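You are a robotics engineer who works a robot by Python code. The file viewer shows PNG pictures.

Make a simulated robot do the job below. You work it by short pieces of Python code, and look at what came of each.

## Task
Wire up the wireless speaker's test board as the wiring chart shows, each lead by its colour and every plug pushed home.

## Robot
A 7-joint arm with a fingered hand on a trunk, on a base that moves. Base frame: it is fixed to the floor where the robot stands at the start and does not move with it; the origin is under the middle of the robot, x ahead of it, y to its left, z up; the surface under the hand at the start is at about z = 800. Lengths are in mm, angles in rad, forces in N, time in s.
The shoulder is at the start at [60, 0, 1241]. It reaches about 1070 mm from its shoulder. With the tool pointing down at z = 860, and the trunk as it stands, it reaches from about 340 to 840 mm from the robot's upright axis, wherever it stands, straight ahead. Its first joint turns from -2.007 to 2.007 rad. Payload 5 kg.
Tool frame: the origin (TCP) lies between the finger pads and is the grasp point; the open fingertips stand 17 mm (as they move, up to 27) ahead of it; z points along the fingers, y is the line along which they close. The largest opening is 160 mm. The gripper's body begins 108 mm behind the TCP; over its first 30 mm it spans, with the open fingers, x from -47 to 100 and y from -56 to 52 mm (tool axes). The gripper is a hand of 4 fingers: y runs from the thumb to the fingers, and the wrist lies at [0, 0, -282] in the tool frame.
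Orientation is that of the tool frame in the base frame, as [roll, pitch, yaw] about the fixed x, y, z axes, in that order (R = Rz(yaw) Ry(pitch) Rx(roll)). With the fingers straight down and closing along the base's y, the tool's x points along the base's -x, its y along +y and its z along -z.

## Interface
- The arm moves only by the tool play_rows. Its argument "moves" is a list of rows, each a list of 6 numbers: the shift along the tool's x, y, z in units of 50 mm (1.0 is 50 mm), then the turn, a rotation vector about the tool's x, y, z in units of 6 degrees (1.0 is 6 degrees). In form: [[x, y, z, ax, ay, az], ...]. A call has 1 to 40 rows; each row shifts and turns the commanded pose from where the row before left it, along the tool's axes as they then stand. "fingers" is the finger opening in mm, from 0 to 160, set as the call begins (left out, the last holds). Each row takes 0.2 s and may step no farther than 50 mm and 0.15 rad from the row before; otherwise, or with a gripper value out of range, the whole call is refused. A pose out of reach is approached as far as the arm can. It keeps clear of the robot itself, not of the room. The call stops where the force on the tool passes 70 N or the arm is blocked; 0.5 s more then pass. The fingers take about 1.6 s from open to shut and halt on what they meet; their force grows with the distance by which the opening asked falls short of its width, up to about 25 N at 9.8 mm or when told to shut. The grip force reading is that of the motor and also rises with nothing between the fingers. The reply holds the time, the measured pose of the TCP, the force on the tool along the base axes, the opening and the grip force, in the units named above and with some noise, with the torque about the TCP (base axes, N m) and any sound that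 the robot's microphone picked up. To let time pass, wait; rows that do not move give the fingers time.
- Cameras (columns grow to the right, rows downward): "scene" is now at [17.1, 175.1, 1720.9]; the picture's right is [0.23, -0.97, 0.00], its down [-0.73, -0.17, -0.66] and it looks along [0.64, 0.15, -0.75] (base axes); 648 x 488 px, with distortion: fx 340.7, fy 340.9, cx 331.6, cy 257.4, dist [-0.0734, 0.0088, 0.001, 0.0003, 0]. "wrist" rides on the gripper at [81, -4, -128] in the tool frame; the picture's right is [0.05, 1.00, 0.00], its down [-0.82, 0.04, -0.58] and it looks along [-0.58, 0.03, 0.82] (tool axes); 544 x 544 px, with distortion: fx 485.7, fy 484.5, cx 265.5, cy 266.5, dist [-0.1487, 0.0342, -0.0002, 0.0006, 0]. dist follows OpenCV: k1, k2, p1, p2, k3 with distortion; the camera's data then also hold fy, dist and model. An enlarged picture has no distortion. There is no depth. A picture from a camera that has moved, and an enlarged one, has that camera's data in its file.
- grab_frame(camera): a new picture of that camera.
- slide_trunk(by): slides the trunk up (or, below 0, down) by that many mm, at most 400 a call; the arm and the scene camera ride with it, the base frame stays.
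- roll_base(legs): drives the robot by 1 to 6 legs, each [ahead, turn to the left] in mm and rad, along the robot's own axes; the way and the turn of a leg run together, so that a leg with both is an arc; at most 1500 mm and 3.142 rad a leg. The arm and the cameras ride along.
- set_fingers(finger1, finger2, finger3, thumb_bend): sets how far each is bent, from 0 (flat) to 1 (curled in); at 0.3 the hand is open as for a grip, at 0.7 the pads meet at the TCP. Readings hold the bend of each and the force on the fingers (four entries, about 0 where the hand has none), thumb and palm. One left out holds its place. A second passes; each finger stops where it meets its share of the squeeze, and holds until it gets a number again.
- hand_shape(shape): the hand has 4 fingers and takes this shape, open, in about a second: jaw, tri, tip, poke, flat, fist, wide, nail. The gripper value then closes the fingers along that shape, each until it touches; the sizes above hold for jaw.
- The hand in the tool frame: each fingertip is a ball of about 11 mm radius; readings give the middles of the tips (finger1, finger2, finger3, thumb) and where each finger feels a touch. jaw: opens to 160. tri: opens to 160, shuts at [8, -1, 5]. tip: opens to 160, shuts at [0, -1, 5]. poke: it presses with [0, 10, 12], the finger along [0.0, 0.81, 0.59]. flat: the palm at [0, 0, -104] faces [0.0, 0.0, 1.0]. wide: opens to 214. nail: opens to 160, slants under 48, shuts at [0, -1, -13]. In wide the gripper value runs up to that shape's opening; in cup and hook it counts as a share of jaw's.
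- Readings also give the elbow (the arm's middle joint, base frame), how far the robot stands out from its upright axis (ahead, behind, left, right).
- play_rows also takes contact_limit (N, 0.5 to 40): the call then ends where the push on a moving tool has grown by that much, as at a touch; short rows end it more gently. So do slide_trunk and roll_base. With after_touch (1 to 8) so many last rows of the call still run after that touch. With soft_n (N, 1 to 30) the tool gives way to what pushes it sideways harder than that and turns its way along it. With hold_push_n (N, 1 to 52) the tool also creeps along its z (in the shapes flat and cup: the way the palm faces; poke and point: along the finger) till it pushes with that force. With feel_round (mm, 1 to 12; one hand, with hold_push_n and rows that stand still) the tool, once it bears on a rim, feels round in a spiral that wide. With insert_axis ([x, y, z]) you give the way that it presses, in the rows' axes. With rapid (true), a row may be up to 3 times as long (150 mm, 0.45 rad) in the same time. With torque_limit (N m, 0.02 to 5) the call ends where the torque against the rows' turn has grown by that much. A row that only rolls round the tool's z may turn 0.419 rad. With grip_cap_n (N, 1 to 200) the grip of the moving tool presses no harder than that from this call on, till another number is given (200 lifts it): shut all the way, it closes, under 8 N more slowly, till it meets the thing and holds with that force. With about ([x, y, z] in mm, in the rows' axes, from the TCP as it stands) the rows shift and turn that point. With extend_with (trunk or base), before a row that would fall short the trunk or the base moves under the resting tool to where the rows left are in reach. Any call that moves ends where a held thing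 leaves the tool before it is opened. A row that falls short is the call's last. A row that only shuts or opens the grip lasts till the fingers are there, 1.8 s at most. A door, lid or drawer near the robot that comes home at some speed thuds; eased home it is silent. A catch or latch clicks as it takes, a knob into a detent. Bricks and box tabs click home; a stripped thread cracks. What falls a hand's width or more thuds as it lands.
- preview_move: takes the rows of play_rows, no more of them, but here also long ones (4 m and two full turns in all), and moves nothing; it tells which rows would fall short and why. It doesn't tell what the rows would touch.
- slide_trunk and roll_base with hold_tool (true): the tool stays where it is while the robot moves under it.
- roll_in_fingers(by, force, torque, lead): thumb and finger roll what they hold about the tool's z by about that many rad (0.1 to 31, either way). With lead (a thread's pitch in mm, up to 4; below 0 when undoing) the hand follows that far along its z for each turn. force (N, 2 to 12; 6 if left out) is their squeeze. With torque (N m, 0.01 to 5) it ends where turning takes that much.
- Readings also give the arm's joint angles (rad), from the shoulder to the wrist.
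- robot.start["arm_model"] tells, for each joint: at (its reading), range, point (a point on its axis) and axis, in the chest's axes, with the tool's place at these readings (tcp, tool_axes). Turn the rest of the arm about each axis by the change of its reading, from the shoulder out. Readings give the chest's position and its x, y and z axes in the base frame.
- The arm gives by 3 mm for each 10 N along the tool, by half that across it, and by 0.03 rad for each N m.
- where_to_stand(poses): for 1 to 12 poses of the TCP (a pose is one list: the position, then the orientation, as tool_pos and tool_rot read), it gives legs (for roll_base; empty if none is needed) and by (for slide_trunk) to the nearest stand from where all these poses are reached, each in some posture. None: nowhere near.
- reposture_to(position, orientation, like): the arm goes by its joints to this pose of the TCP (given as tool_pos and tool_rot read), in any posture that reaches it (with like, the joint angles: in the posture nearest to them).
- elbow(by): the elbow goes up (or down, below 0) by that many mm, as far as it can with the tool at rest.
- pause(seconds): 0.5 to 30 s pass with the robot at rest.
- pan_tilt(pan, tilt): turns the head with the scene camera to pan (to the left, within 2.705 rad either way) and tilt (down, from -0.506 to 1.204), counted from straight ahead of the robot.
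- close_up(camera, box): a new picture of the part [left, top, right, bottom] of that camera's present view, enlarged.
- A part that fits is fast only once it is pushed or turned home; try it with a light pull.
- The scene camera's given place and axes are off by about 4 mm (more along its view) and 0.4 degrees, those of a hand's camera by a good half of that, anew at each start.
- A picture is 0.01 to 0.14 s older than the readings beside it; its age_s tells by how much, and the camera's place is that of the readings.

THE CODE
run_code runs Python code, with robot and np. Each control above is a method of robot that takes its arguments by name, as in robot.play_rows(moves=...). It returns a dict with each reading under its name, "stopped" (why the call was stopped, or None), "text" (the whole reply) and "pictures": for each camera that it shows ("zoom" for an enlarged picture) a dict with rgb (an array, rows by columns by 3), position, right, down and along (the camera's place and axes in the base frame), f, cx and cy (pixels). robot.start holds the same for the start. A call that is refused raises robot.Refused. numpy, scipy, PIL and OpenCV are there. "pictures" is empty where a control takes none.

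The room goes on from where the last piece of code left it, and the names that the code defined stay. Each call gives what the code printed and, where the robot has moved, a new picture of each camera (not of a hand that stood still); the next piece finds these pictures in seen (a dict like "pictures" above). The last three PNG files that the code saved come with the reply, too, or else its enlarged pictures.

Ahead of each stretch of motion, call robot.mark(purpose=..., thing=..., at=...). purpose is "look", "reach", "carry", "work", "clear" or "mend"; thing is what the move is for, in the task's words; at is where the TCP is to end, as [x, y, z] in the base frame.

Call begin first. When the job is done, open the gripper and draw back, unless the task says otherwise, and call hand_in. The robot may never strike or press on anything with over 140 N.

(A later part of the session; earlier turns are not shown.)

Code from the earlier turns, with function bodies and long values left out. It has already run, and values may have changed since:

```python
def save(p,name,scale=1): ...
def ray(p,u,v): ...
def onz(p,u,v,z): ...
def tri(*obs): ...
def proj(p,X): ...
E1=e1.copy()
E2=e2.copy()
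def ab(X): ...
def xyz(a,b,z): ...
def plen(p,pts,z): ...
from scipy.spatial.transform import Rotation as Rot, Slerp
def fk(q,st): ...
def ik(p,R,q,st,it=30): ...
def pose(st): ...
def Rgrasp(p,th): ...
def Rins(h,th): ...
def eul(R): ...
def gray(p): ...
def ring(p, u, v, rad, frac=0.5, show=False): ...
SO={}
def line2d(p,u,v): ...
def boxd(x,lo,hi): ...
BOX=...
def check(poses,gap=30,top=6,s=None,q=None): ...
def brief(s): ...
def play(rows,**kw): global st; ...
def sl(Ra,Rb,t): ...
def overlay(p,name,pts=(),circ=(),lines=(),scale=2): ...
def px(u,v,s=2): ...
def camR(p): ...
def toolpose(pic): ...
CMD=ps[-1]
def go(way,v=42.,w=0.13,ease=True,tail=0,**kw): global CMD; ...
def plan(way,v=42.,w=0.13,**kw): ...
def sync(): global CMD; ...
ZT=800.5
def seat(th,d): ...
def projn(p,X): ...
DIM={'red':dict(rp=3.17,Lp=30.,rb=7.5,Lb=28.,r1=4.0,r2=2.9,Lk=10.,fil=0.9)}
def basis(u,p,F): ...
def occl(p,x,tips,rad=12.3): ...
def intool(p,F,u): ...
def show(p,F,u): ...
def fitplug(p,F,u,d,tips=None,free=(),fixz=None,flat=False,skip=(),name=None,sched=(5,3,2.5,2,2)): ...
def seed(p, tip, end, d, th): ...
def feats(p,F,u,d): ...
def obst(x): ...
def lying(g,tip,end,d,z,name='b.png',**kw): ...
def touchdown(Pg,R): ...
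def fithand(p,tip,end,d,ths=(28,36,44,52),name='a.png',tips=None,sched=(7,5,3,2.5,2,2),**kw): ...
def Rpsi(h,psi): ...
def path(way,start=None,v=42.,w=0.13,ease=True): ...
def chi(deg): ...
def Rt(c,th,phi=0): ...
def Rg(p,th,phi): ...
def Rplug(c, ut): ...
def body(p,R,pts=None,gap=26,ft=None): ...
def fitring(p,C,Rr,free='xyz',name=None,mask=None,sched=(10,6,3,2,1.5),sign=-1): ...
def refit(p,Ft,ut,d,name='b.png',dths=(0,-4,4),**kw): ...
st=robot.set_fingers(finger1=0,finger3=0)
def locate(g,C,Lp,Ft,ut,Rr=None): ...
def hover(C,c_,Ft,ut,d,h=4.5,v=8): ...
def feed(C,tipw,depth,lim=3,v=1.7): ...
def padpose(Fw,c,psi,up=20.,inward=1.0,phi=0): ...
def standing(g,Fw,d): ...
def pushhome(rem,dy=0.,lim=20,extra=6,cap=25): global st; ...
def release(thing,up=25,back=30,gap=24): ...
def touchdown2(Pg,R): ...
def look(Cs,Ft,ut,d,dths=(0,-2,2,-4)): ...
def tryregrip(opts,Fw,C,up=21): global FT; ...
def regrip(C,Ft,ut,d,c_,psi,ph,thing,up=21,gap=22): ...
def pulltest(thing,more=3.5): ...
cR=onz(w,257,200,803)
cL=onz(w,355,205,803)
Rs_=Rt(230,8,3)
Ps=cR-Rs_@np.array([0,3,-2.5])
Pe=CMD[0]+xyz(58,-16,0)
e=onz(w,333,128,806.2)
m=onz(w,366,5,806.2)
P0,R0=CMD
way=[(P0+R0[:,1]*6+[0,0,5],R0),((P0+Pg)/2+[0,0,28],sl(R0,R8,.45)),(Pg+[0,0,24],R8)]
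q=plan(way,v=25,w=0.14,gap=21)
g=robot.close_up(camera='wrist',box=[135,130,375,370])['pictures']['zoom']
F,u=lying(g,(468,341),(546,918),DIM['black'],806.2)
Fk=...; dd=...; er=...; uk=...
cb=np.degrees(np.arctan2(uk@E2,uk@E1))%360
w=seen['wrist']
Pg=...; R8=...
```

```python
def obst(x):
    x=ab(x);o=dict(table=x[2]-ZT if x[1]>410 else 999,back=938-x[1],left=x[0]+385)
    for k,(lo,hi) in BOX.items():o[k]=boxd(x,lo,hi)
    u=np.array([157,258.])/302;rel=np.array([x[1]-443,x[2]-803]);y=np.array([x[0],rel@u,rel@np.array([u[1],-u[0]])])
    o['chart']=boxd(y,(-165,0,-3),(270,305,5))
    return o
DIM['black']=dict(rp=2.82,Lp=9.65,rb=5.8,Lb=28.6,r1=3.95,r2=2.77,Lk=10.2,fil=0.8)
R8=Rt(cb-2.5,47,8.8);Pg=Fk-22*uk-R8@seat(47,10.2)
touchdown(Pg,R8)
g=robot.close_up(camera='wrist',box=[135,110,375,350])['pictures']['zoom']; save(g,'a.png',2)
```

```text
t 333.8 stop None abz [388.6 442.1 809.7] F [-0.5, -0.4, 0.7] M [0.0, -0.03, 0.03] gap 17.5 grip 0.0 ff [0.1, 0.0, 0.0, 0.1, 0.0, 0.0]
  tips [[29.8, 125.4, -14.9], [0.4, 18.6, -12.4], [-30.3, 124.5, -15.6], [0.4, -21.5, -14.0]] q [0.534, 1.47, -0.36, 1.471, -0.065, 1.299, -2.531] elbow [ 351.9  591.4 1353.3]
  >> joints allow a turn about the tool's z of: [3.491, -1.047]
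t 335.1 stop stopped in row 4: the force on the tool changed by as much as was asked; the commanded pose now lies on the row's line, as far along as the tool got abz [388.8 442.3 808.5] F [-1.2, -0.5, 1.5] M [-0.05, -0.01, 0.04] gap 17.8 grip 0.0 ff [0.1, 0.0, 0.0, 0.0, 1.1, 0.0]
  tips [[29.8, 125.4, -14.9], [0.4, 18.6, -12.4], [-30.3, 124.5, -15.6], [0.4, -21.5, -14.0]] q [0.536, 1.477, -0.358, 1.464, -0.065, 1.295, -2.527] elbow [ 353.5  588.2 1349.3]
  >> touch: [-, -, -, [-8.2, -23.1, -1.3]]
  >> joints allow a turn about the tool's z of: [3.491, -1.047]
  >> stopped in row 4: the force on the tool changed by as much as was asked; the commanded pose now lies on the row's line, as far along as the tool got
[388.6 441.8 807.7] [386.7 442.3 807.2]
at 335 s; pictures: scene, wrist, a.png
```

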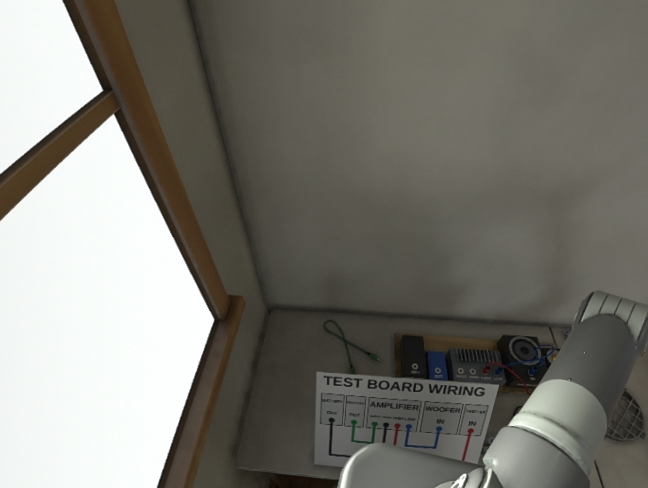

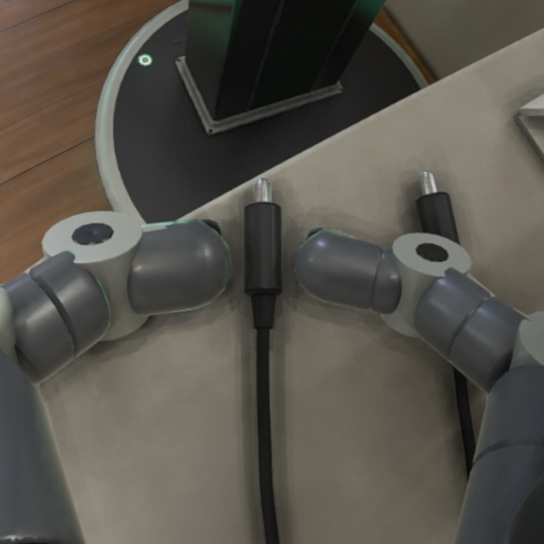

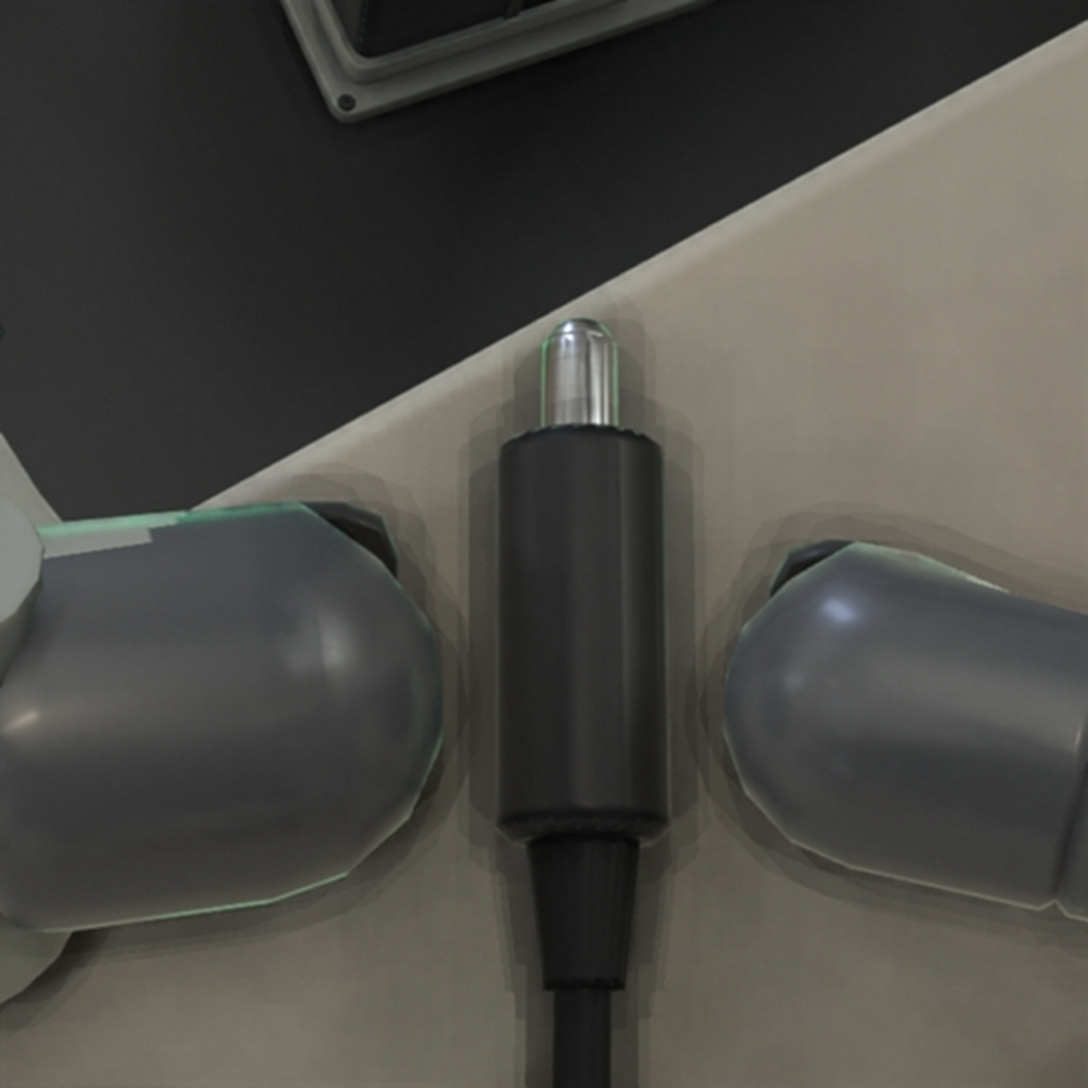

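```python
play([[0]*6]*1,fingers=0,grip_cap_n=6)
g0=robot.close_up(camera='wrist',box=[135,110,375,350])['pictures']['zoom']; save(g0,'c.png',1)
sync();P8=CMD[0].copy();FT=(100,2)
robot.mark(purpose='carry',thing='black lead, first plug, to AMP POWER',at=list(SO['POWER']+[0,0,20]))
way1=[(P8+[0,0,12]-uk*4,R8),(xyz(408,478,850),Rt(232,38,7))]
q=plan(way1,v=12,w=0.1,gap=8)
if min(st['finger forces'][1],st['finger forces'][4])>1.5:
    go(way1,v=12,w=0.1,fingers=0,grip_cap_n=16)
g=robot.close_up(camera='wrist',box=[155,140,365,350])['pictures']['zoom']; save(g,'a.png',2)
```

```text
t 336.6 stop None abz [387.3 443.1 807.9] F [0.8, 1.5, 2.1] M [0.22, -0.11, 0.01] gap 2.6 grip 5.4 ff [0.0, 5.8, 1.9, 0.0, 5.8, 0.0]
  tips [[30.3, 113.7, -5.0], [-0.7, 10.8, -11.9], [-29.9, 114.9, -7.6], [0.9, -16.1, -14.3]] q [0.536, 1.475, -0.356, 1.466, -0.063, 1.295, -2.529] elbow [ 351.8  591.2 1351. ]
  >> mean force: [-0.04, -0.07, 0.41]
  >> touch: [-, [-3.5, 3.5, -1.7], [-36.5, 114.6, -1.1], [-3.2, -7.3, -1.5]]
  >> joints allow a turn about the tool's z of: [3.491, -1.047]
7 rows; ikerr 0.0001 q [0.53, 1.3, -0.37, 1.6, 0.04, 1.17, -2.48] elbow [ 348.3  587.7 1417.9]
   [((-6.8, 0), ('f3', 'table')), ((4.1, 0), ('thm', 'table')), ((7.3, 0), ('th', 'table')), ((10.7, 0), ('f2', 'table')), ((15.8, 0), ('f1', 'chart')), ((18.9, 0), ('thk', 'table'))]
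t 338.5 stop None abz [409.8 477.7 850.7] F [-0.8, 0.0, -0.8] M [0.04, 0.03, -0.01] gap 2.0 grip 15.8 ff [0.0, 13.4, 0.0, 0.1, 13.2, 0.1]
  tips [[29.5, 96.3, 4.3], [-0.7, 10.8, -11.9], [-29.7, 98.0, 3.6], [-0.2, -16.2, -12.5]] q [0.531, 1.299, -0.36, 1.6, 0.03, 1.168, -2.464] elbow [ 346.3  587.3 1417.3]
  >> touch: [-, [-2.5, 4.2, -2.2], -, [-3.1, -8.0, -1.3]]
  >> joints allow a turn about the tool's z of: [4.363, -1.222]
at 338 s; pictures: scene, wrist, c.png, a.png
```

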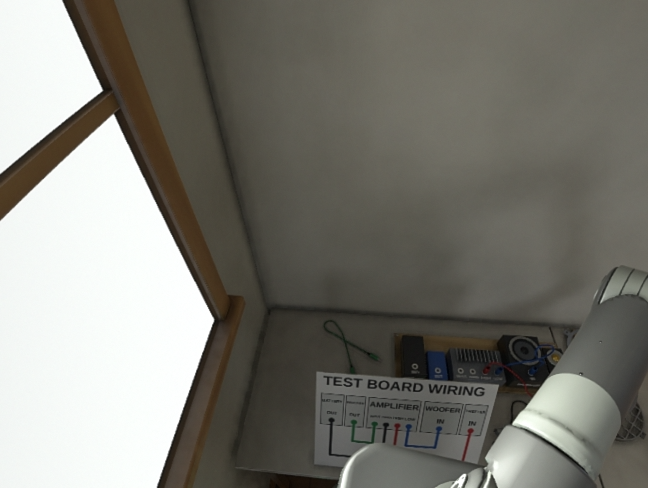

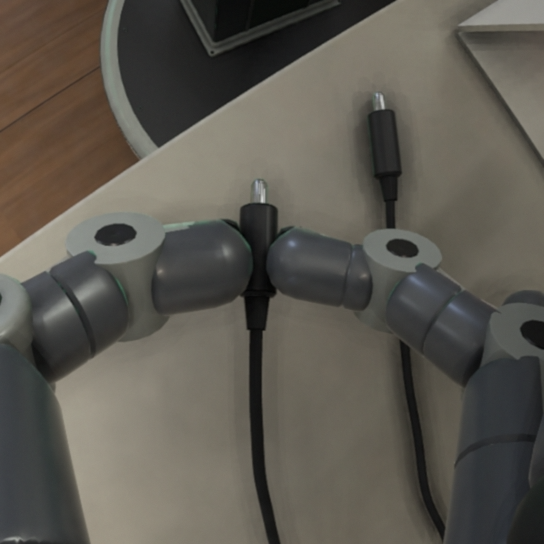

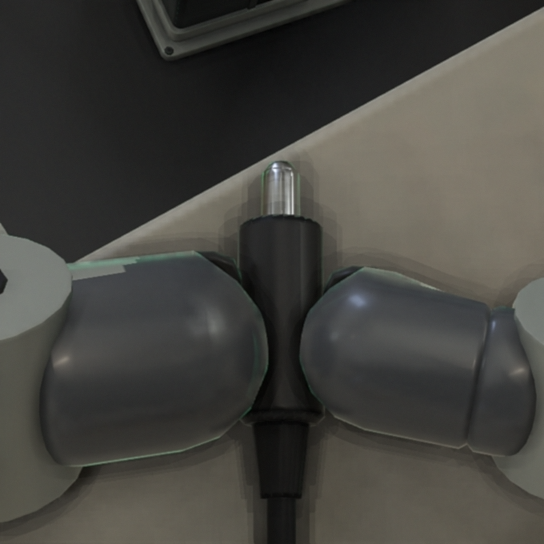

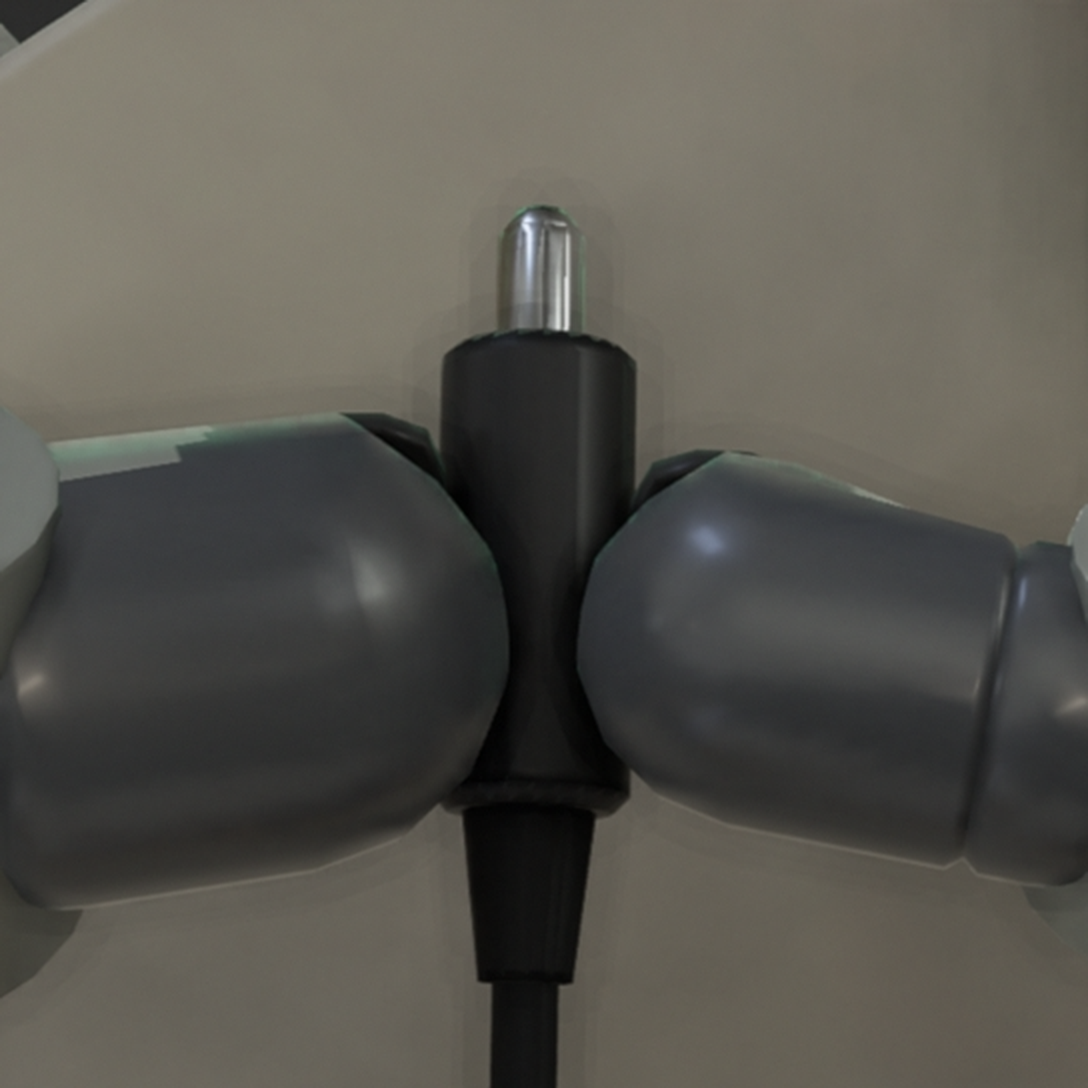

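```python
Fk,uk2,dd,er=fitplug(g0,Fk,uk,DIM['black'],tips=st['fingertips'],free=('rp','Lp','rb','Lb','r1','r2','Lk'),fixz=806.2,flat=True,name='c.png',sched=(5,4,3,2,2));print({k:round(v,2) for k,v in dd.items()},er);show(g0,Fk,uk2)
Ft,ut=fithand(g,(542,206),(525,982),DIM['black'],ths=(41,45,49),name='b.png',sched=(4,3,2.5,2,2))
SO['POWER']=xyz(293,720,852)
RT=Rplug(166,ut);Ph=SO['POWER']-RT@Ft
sync();way2=[(xyz(400,560,925),Rt(225,10,2)),(xyz(345,640,985),Rt(212,-3)),(xyz(296,706,965),Rt(180,-25)),(Ph+[0,0,9.65+16],RT)]
FT=(95,4);q=plan(way2,v=18,w=0.1,gap=8,top=8);check([(Ph,RT)],q=q,gap=8,top=10);FT=None;check([(Ph,RT)],q=q,gap=8,top=10)
```

```text
{'rp': 2.64, 'Lp': 9.46, 'rb': 5.74, 'Lb': 29.04, 'r1': 4.11, 'r2': 2.91, 'Lk': 10.04, 'fil': 0.8} (0.367, 84)
  tool F [8.81, -2.86, 9.93] theta 46.8 yaw -2.1 | world [381.5 431.  806.2] u [-54.1 -84.1   0. ]
41 (0.527, 84)  tool F [7.75, -2.71, 8.08] theta 48.3 yaw -0.8 | world [404.1 465.5 847.1] u [-60.9 -77.3 -17.8]
45 (0.524, 84)  tool F [7.76, -2.71, 8.06] theta 48.3 yaw -0.8 | world [404.1 465.5 847.2] u [-60.9 -77.3 -17.9]
49 (0.519, 83)  tool F [7.76, -2.71, 8.06] theta 48.3 yaw -0.8 | world [404.1 465.5 847.2] u [-60.9 -77.3 -17.8]
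26 rows; ikerr 0.0001 q [-1.0, 1.64, -1.0, 1.85, 0.8, 0.73, -0.44] elbow [-167.8  573.4 1302.9]
   [((-18.0, 6), ('f3', 'redG')), ((9.7, 25), ('f1', 'fins')), ((12.5, 25), ('f1', 'amp')), ((15.8, 10), ('f3', 'blueL')), ((20.5, 10), ('f3', 'redH')), ((21.8, 14), ('cam', 'chart')), ((21.8, 25), ('f2', 'redH')), ((21.9, 16), ('palm', 'chart'))]
1 rows; ikerr 0.0 q [-0.99, 1.69, -0.98, 1.81, 0.82, 0.73, -0.41] elbow [-163.2  573.9 1283.9]
   [((4.4, 0), ('f2m', 'fins')), ((5.4, 0), ('f2', 'amp')), ((6.4, 0), ('th', 'amp')), ((6.7, 0), ('f2', 'fins')), ((7.1, 0), ('f3', 'fins')), ((8.8, 0), ('thm', 'amp')), ((9.6, 0), ('f1', 'amp')), ((9.6, 0), ('f1', 'fins')), ((10.6, 0), ('f1', 'board')), ((14.4, 0), ('f2m', 'amp'))]
1 rows; ikerr 0.0 q [-0.99, 1.69, -0.98, 1.81, 0.82, 0.73, -0.41] elbow [-163.2  573.9 1283.9]
   [((4.4, 0), ('f2m', 'fins')), ((5.4, 0), ('f2', 'amp')), ((6.4, 0), ('th', 'amp')), ((6.7, 0), ('f2', 'fins')), ((8.8, 0), ('thm', 'amp')), ((14.4, 0), ('f2m', 'amp')), ((21.8, 0), ('f2', 'redH')), ((22.6, 0), ('f1', 'fins')), ((24.4, 0), ('f1', 'board')), ((27.4, 0), ('f2k', 'fins'))]
at 338 s; pictures: c.png, b.png
```

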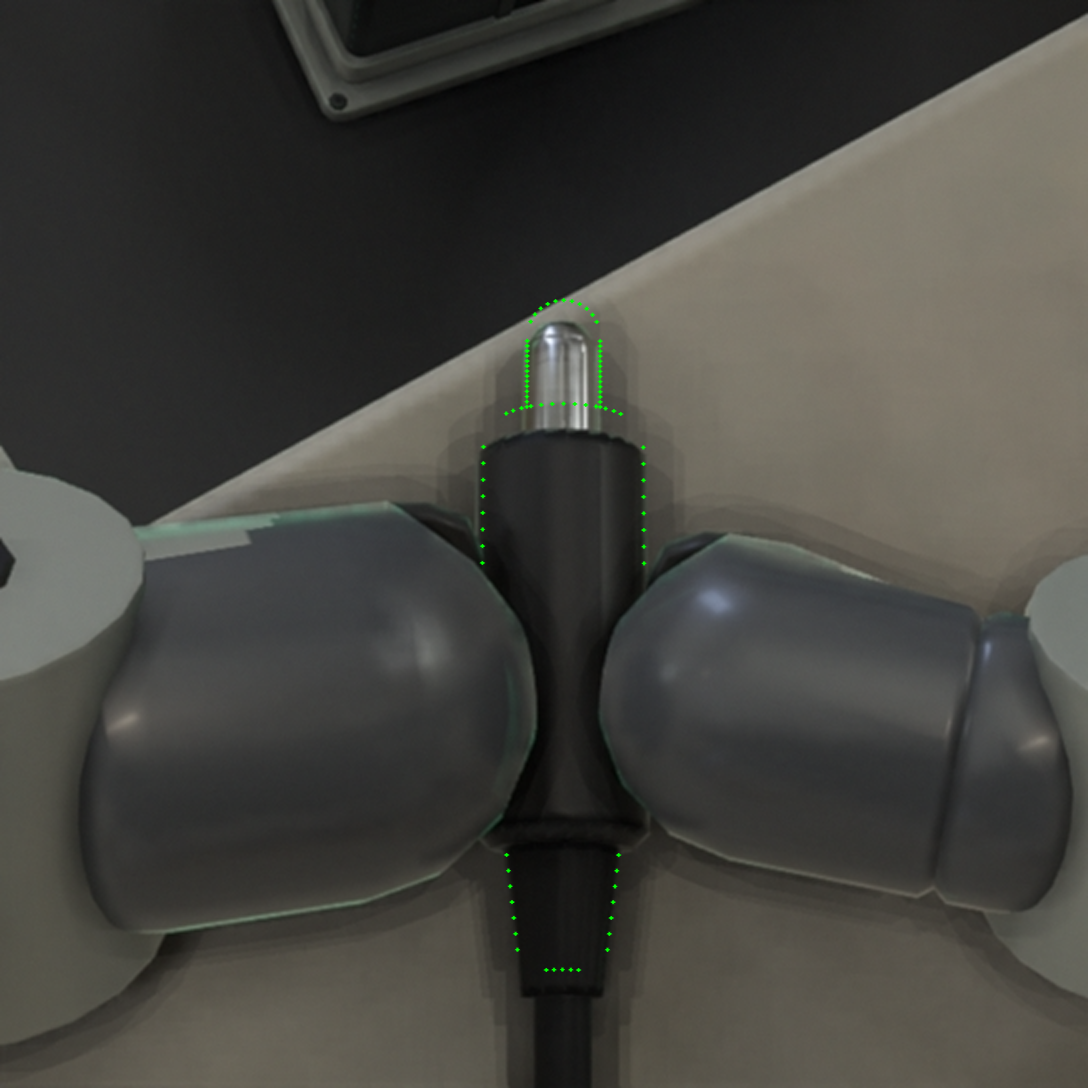

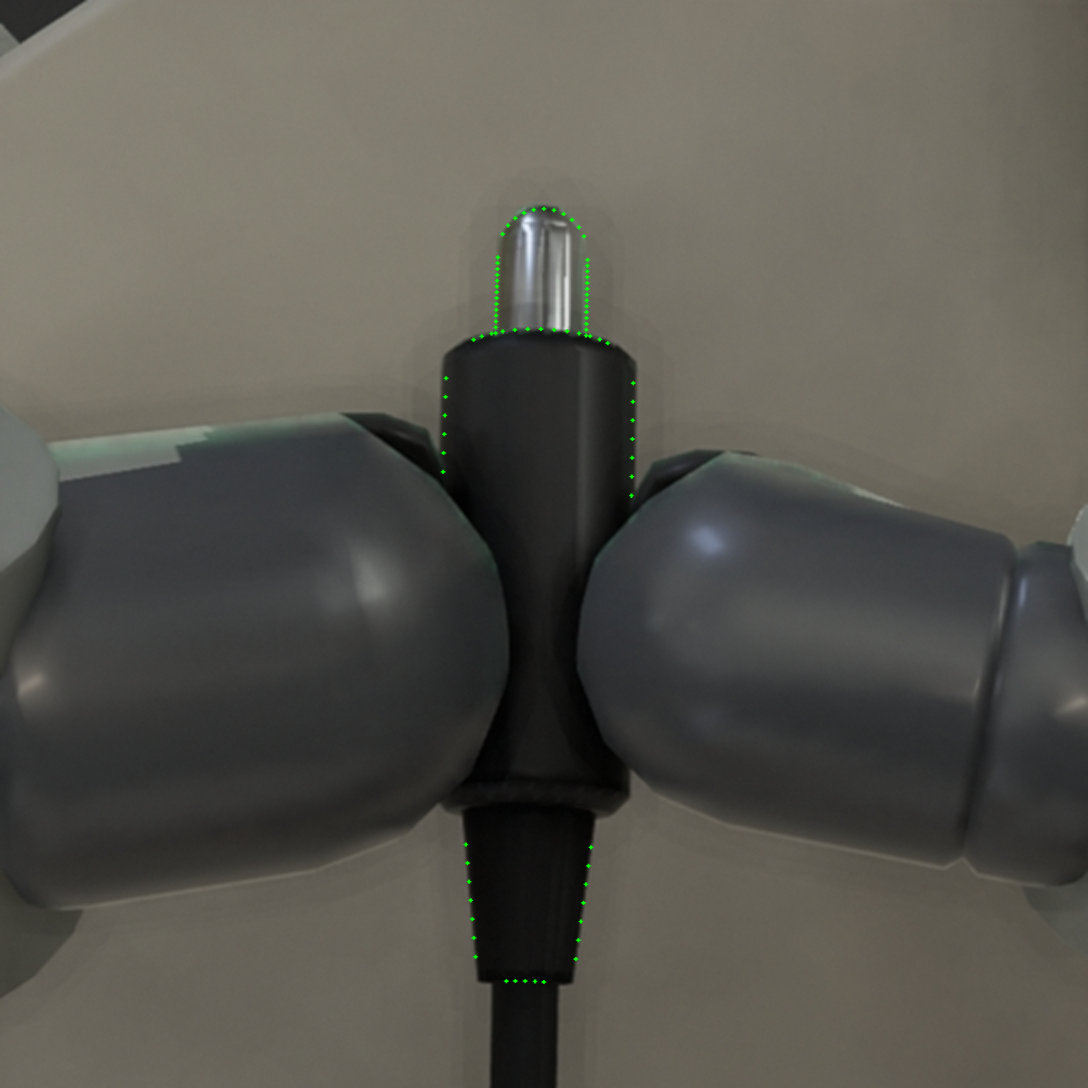

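```python
BOX['redG']=((345,700,860),(430,740,935));BOX['redG2']=((415,630,850),(590,700,915))
F0,u0=lying(g0,(562,322),(562,994),DIM['black'],806.2,name='c.png',tips=st['fingertips'])
F0,u0,dd,er=fitplug(g0,F0,u0,DIM['black'],tips=st['fingertips'],free=('rp','Lp','rb','Lb','r1','r2','Lk'),fixz=806.2,flat=True,name='c.png',sched=(3,2,2));print({k:round(v,2) for k,v in dd.items()},er);show(g0,F0,u0)
Q=Rot.from_rotvec([0,np.radians(2.5),0]).as_matrix();N0=np.array([-2.5,0,-2.5]);Fe,ue=N0+Q@(Ft-N0),Q@ut
RT=Rplug(166,ue);Ph=SO['POWER']-RT@Fe
way2=[(xyz(400,555,925),Rt(225,10,2)),(xyz(350,640,985),Rt(212,-3)),(xyz(298,708,965),Rt(180,-25)),(Ph+[0,0,9.65+16],RT)]
FT=(95,4);q=plan(way2,v=18,w=0.1,gap=8,top=8)
go(way2,v=18,w=0.1)
g2=robot.close_up(camera='wrist',box=[155,140,365,350])['pictures']['zoom'];save(g2,'a.png',2)
g=robot.close_up(camera='wrist',box=[130,75,410,355])['pictures']['zoom'];save(g,'b.png',2)
```

```text
len 48.6/48.5 (0.299, 83) [382.6 432.6 806.2] yaw -178.6
{'rp': 2.85, 'Lp': 9.63, 'rb': 5.85, 'Lb': 28.63, 'r1': 3.9, 'r2': 2.76, 'Lk': 10.23, 'fil': 0.8} (0.231, 84)
  tool F [7.52, -2.94, 8.53] theta 46.7 yaw -2.3 | world [382.6 432.6 806.2] u [-53.6 -84.4   0. ]
26 rows; ikerr 0.0001 q [-1.03, 1.68, -1.02, 1.83, 0.76, 0.77, -0.39] elbow [-173.8  564.1 1286.7]
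   [((9.4, 25), ('f1', 'fins')), ((11.9, 25), ('f1', 'amp')), ((13.9, 10), ('f3', 'blueL')), ((14.0, 9), ('f3', 'redG')), ((21.5, 22), ('f2', 'redH')), ((22.0, 10), ('f3', 'redH')), ((22.1, 14), ('cam', 'chart')), ((23.3, 16), ('palm', 'chart'))]
t 344.2 stop None abz [295.  723.4 890.9] F [0.3, -0.1, -1.5] M [0.0, -0.02, 0.01] gap 1.3 grip 15.9 ff [0.0, 13.2, 0.0, 0.0, 13.2, 0.1]
  tips [[29.5, 96.3, 4.3], [-0.7, 10.8, -11.9], [-29.7, 98.0, 3.6], [-0.2, -16.2, -12.5]] q [-1.021, 1.676, -1.016, 1.833, 0.752, 0.754, -0.384] elbow [-171.7  567.1 1288.5]
  >> touch: [-, [-2.4, 4.2, -1.5], -, [-2.8, -7.9, -1.5]]
  >> joints allow a turn about the tool's z of: [0.349, -4.014]
at 344 s; pictures: scene, wrist, c.png, a.png, b.png
```

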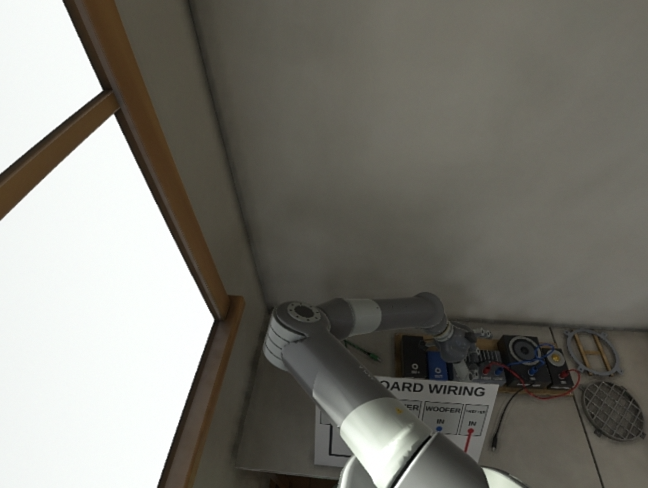

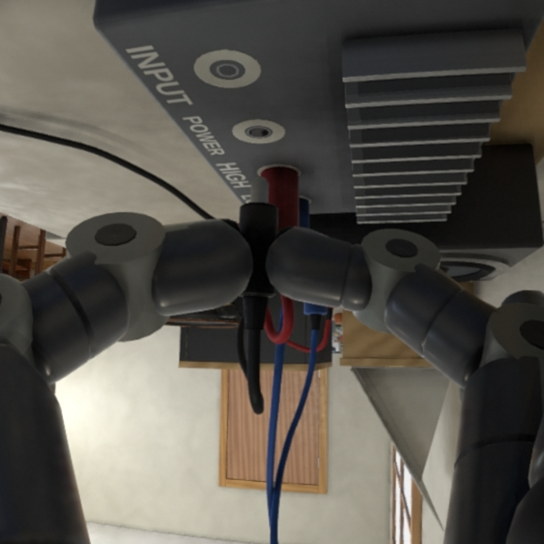

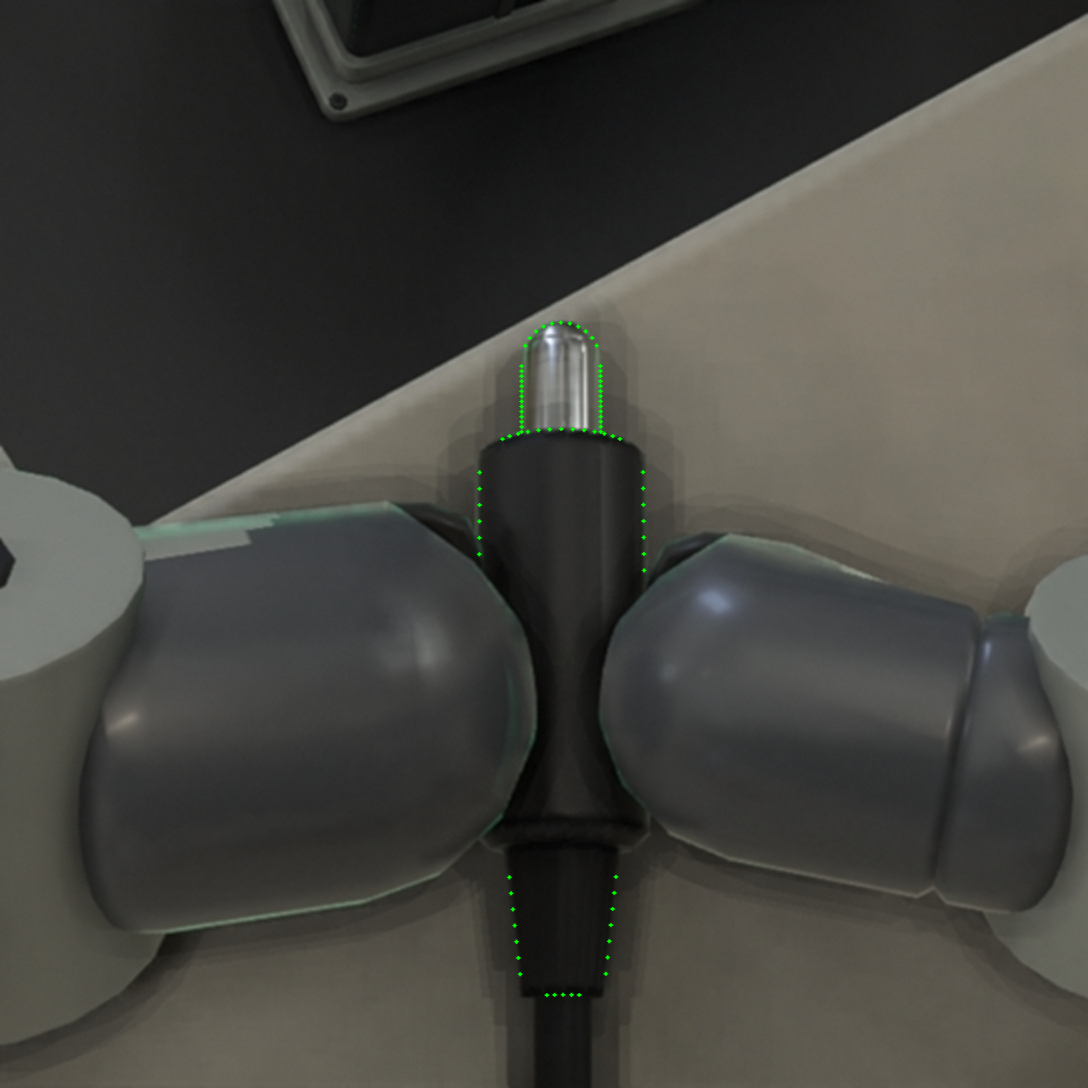

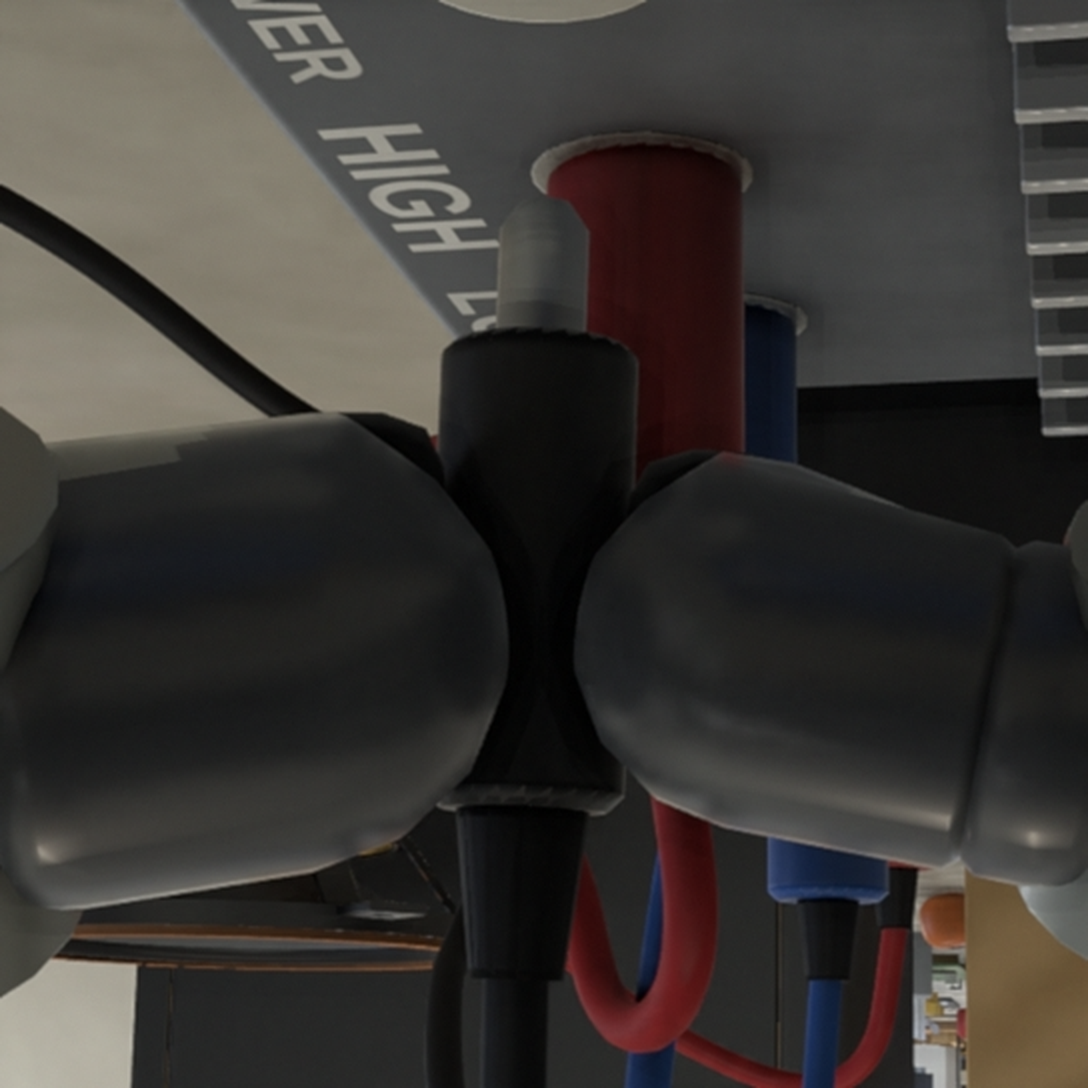

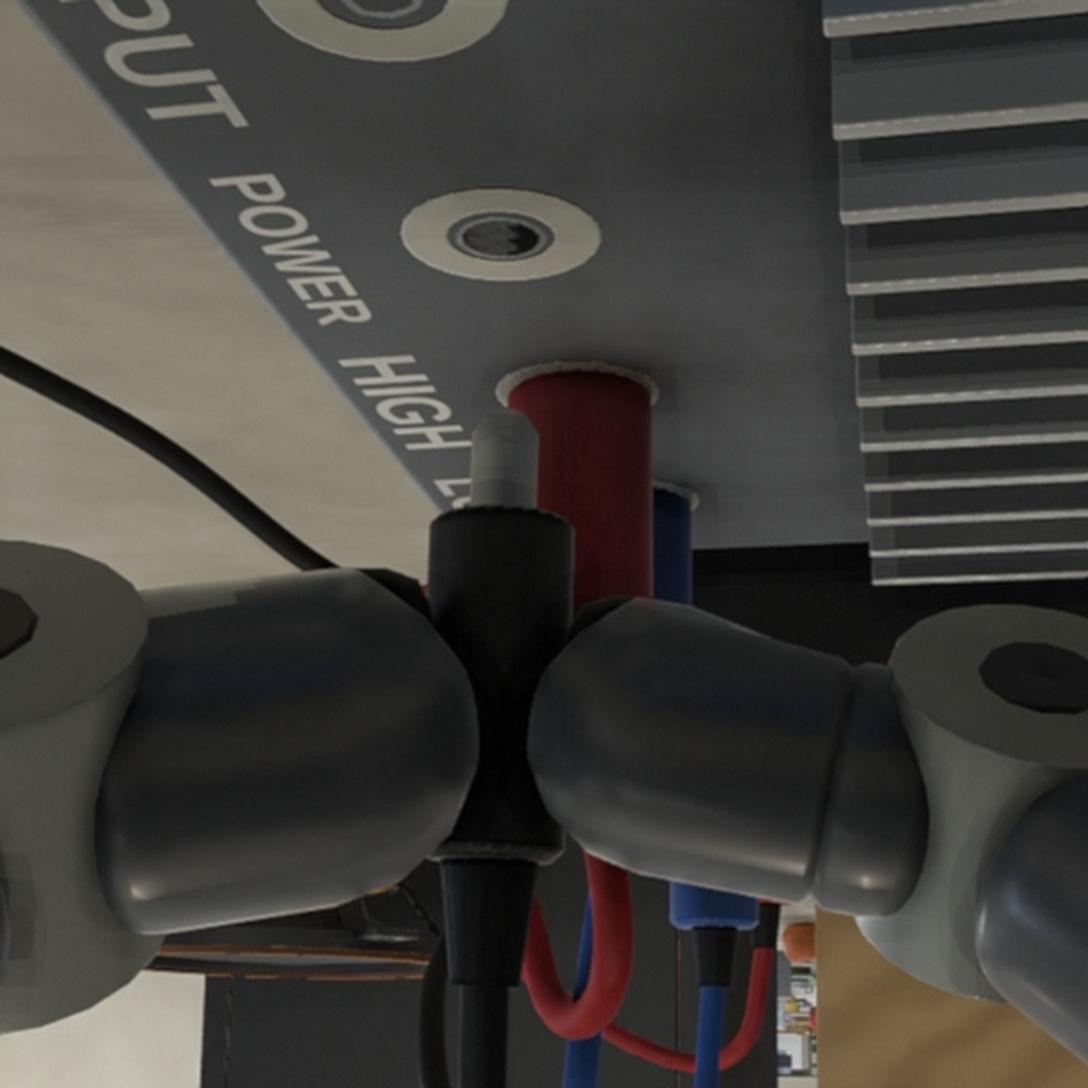

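```python
DIM['black'].update(rb=5.86,rp=2.83,Lb=28.63,Lk=10.23,Lp=9.63,r1=3.92)
def gain(p,k=2.5):
    p=dict(p);p['rgb']=np.clip(np.asarray(p['rgb']).astype(float)*k,0,255);return p
Ft,ut=fithand(gain(g2),(545,195),(515,979),DIM['black'],ths=(41,44,47,50),name='c.png',sched=(4,3,2.5,2,2))
save(g,'b.png',2);C,tipw=locate(g,onz(g,*px(501,235),852),9.63,Ft,ut)
```

```text
41 (0.396, 83)  tool F [8.33, -2.76, 8.12] theta 42.7 yaw 0.0 | world [293.4 719.6 878.6] u [ -4.7   2.7 -99.9]
44 (0.411, 82)  tool F [8.46, -2.76, 7.85] theta 42.8 yaw -0.0 | world [293.1 719.6 878.7] u [ -4.6   2.6 -99.9]
47 (0.408, 82)  tool F [8.45, -2.76, 7.86] theta 42.9 yaw -0.0 | world [293.1 719.6 878.7] u [ -4.3   2.6 -99.9]
50 (0.444, 83)  tool F [9.73, -2.78, 6.05] theta 51.2 yaw 0.0 | world [291.  720.1 879.1] u [  9.7  -0.7 -99.5]
ring [293.  718.9 853.1] (0.11, 120) tip [292.9 719.8 869. ] diff [  0.1  -0.9 -15.9] axis [ -4.7   2.7 -99.9]
at 344 s; pictures: c.png, b.png
```

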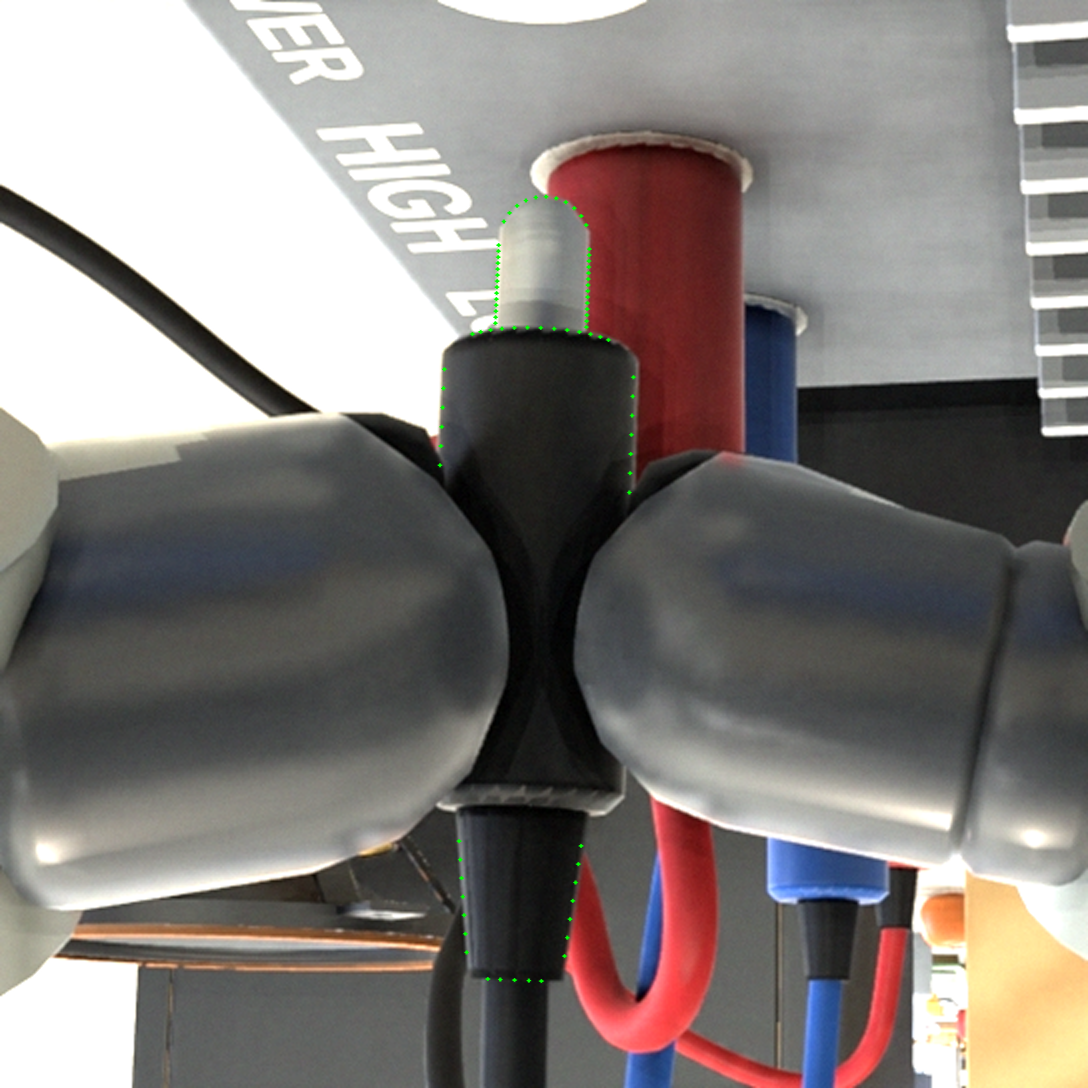

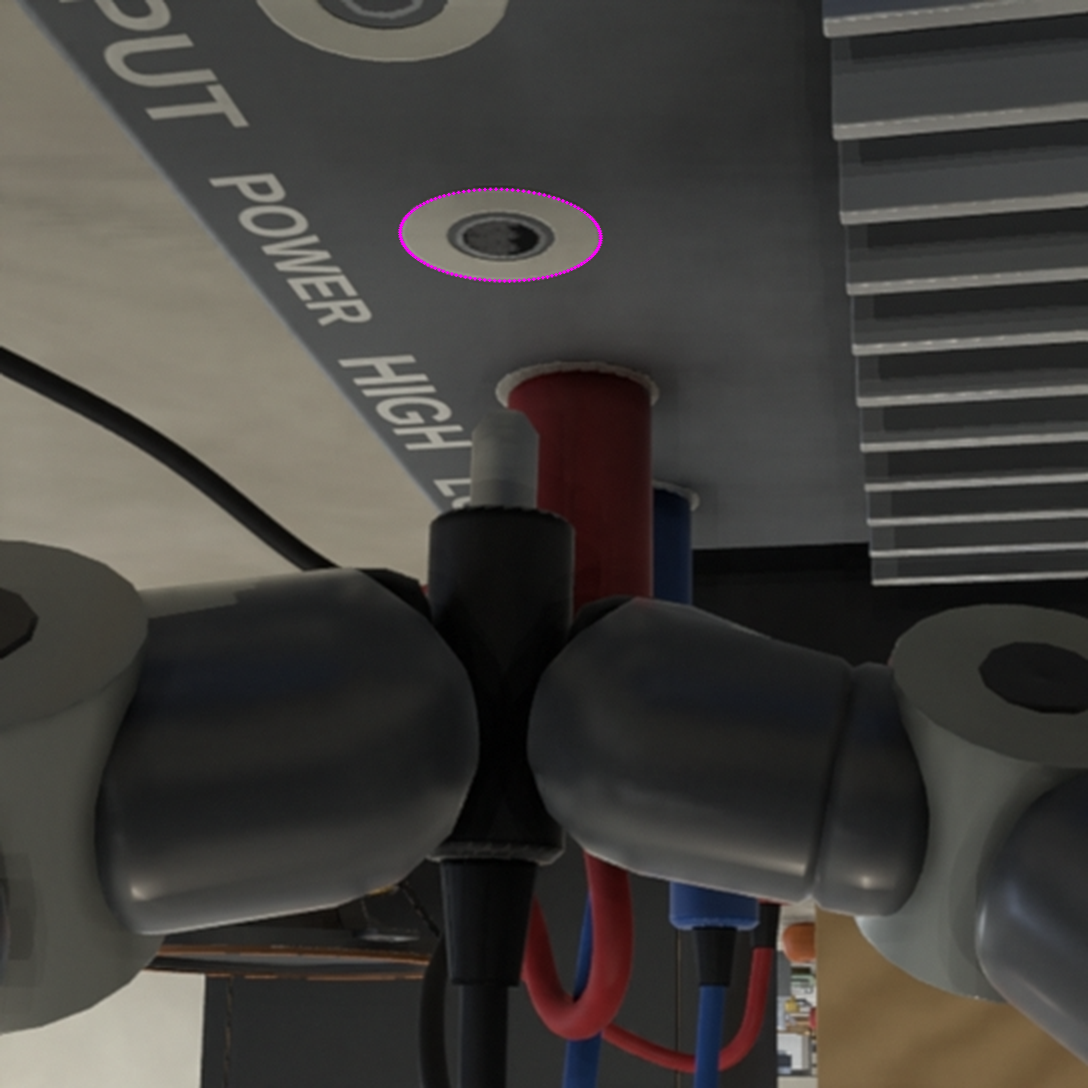

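```python
SO['POWER']=C.copy()
def hover2(C,c_,Ft,ut,d,h=3.5,box=[150,120,370,340],k=2.0):
    sync();RT=Rplug(c_,ut);go([(C-RT@Ft+[0,0,d['Lp']+h],RT)],v=8,tail=1)
    g=robot.close_up(camera='wrist',box=box)['pictures']['zoom']
    Ft,ut=refit(gain(g,k),Ft,ut,d,dths=(0,-2,2))
    C,tipw=locate(g,C,d['Lp'],Ft,ut)
    return g,Ft,ut,C,tipw
g,Ft,ut,C,tipw=hover2(C,166,Ft,ut,DIM['black'])
```

```text
t 345.6 stop None abz [294.5 724.3 878.3] F [-0.2, -0.7, 0.3] M [-0.02, 0.04, -0.01] gap 1.3 grip 16.2 ff [0.1, 13.2, 0.0, 0.0, 13.3, 0.0]
  tips [[29.5, 96.3, 4.3], [-0.7, 10.8, -11.9], [-29.7, 98.0, 3.6], [-0.2, -16.2, -12.5]] q [-1.037, 1.747, -1.028, 1.766, 0.689, 0.831, -0.314] elbow [-175.8  558.  1260.7]
  >> touch: [-, [-2.3, 3.8, -2.1], -, [-2.5, -8.1, -1.1]]
  >> joints allow a turn about the tool's z of: [0.0, -4.014]
0 (0.374, 82)  tool F [8.5, -2.76, 8.02] theta 40.4 yaw -0.3 | world [293.6 721.6 865.9] u [ -4.    0.4 -99.9]
-2 (0.376, 83)  tool F [8.5, -2.76, 8.02] theta 40.5 yaw -0.3 | world [293.6 721.6 865.9] u [ -3.8   0.4 -99.9]
2 (0.372, 82)  tool F [8.49, -2.76, 8.04] theta 40.5 yaw -0.3 | world [293.6 721.5 865.9] u [ -3.9   0.4 -99.9]
ring [294.2 721.3 852.9] (0.13, 120) tip [293.2 721.6 856.2] diff [ 1.  -0.3 -3.3] axis [ -3.8   0.4 -99.9]
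at 346 s; pictures: scene, wrist, b.png
```

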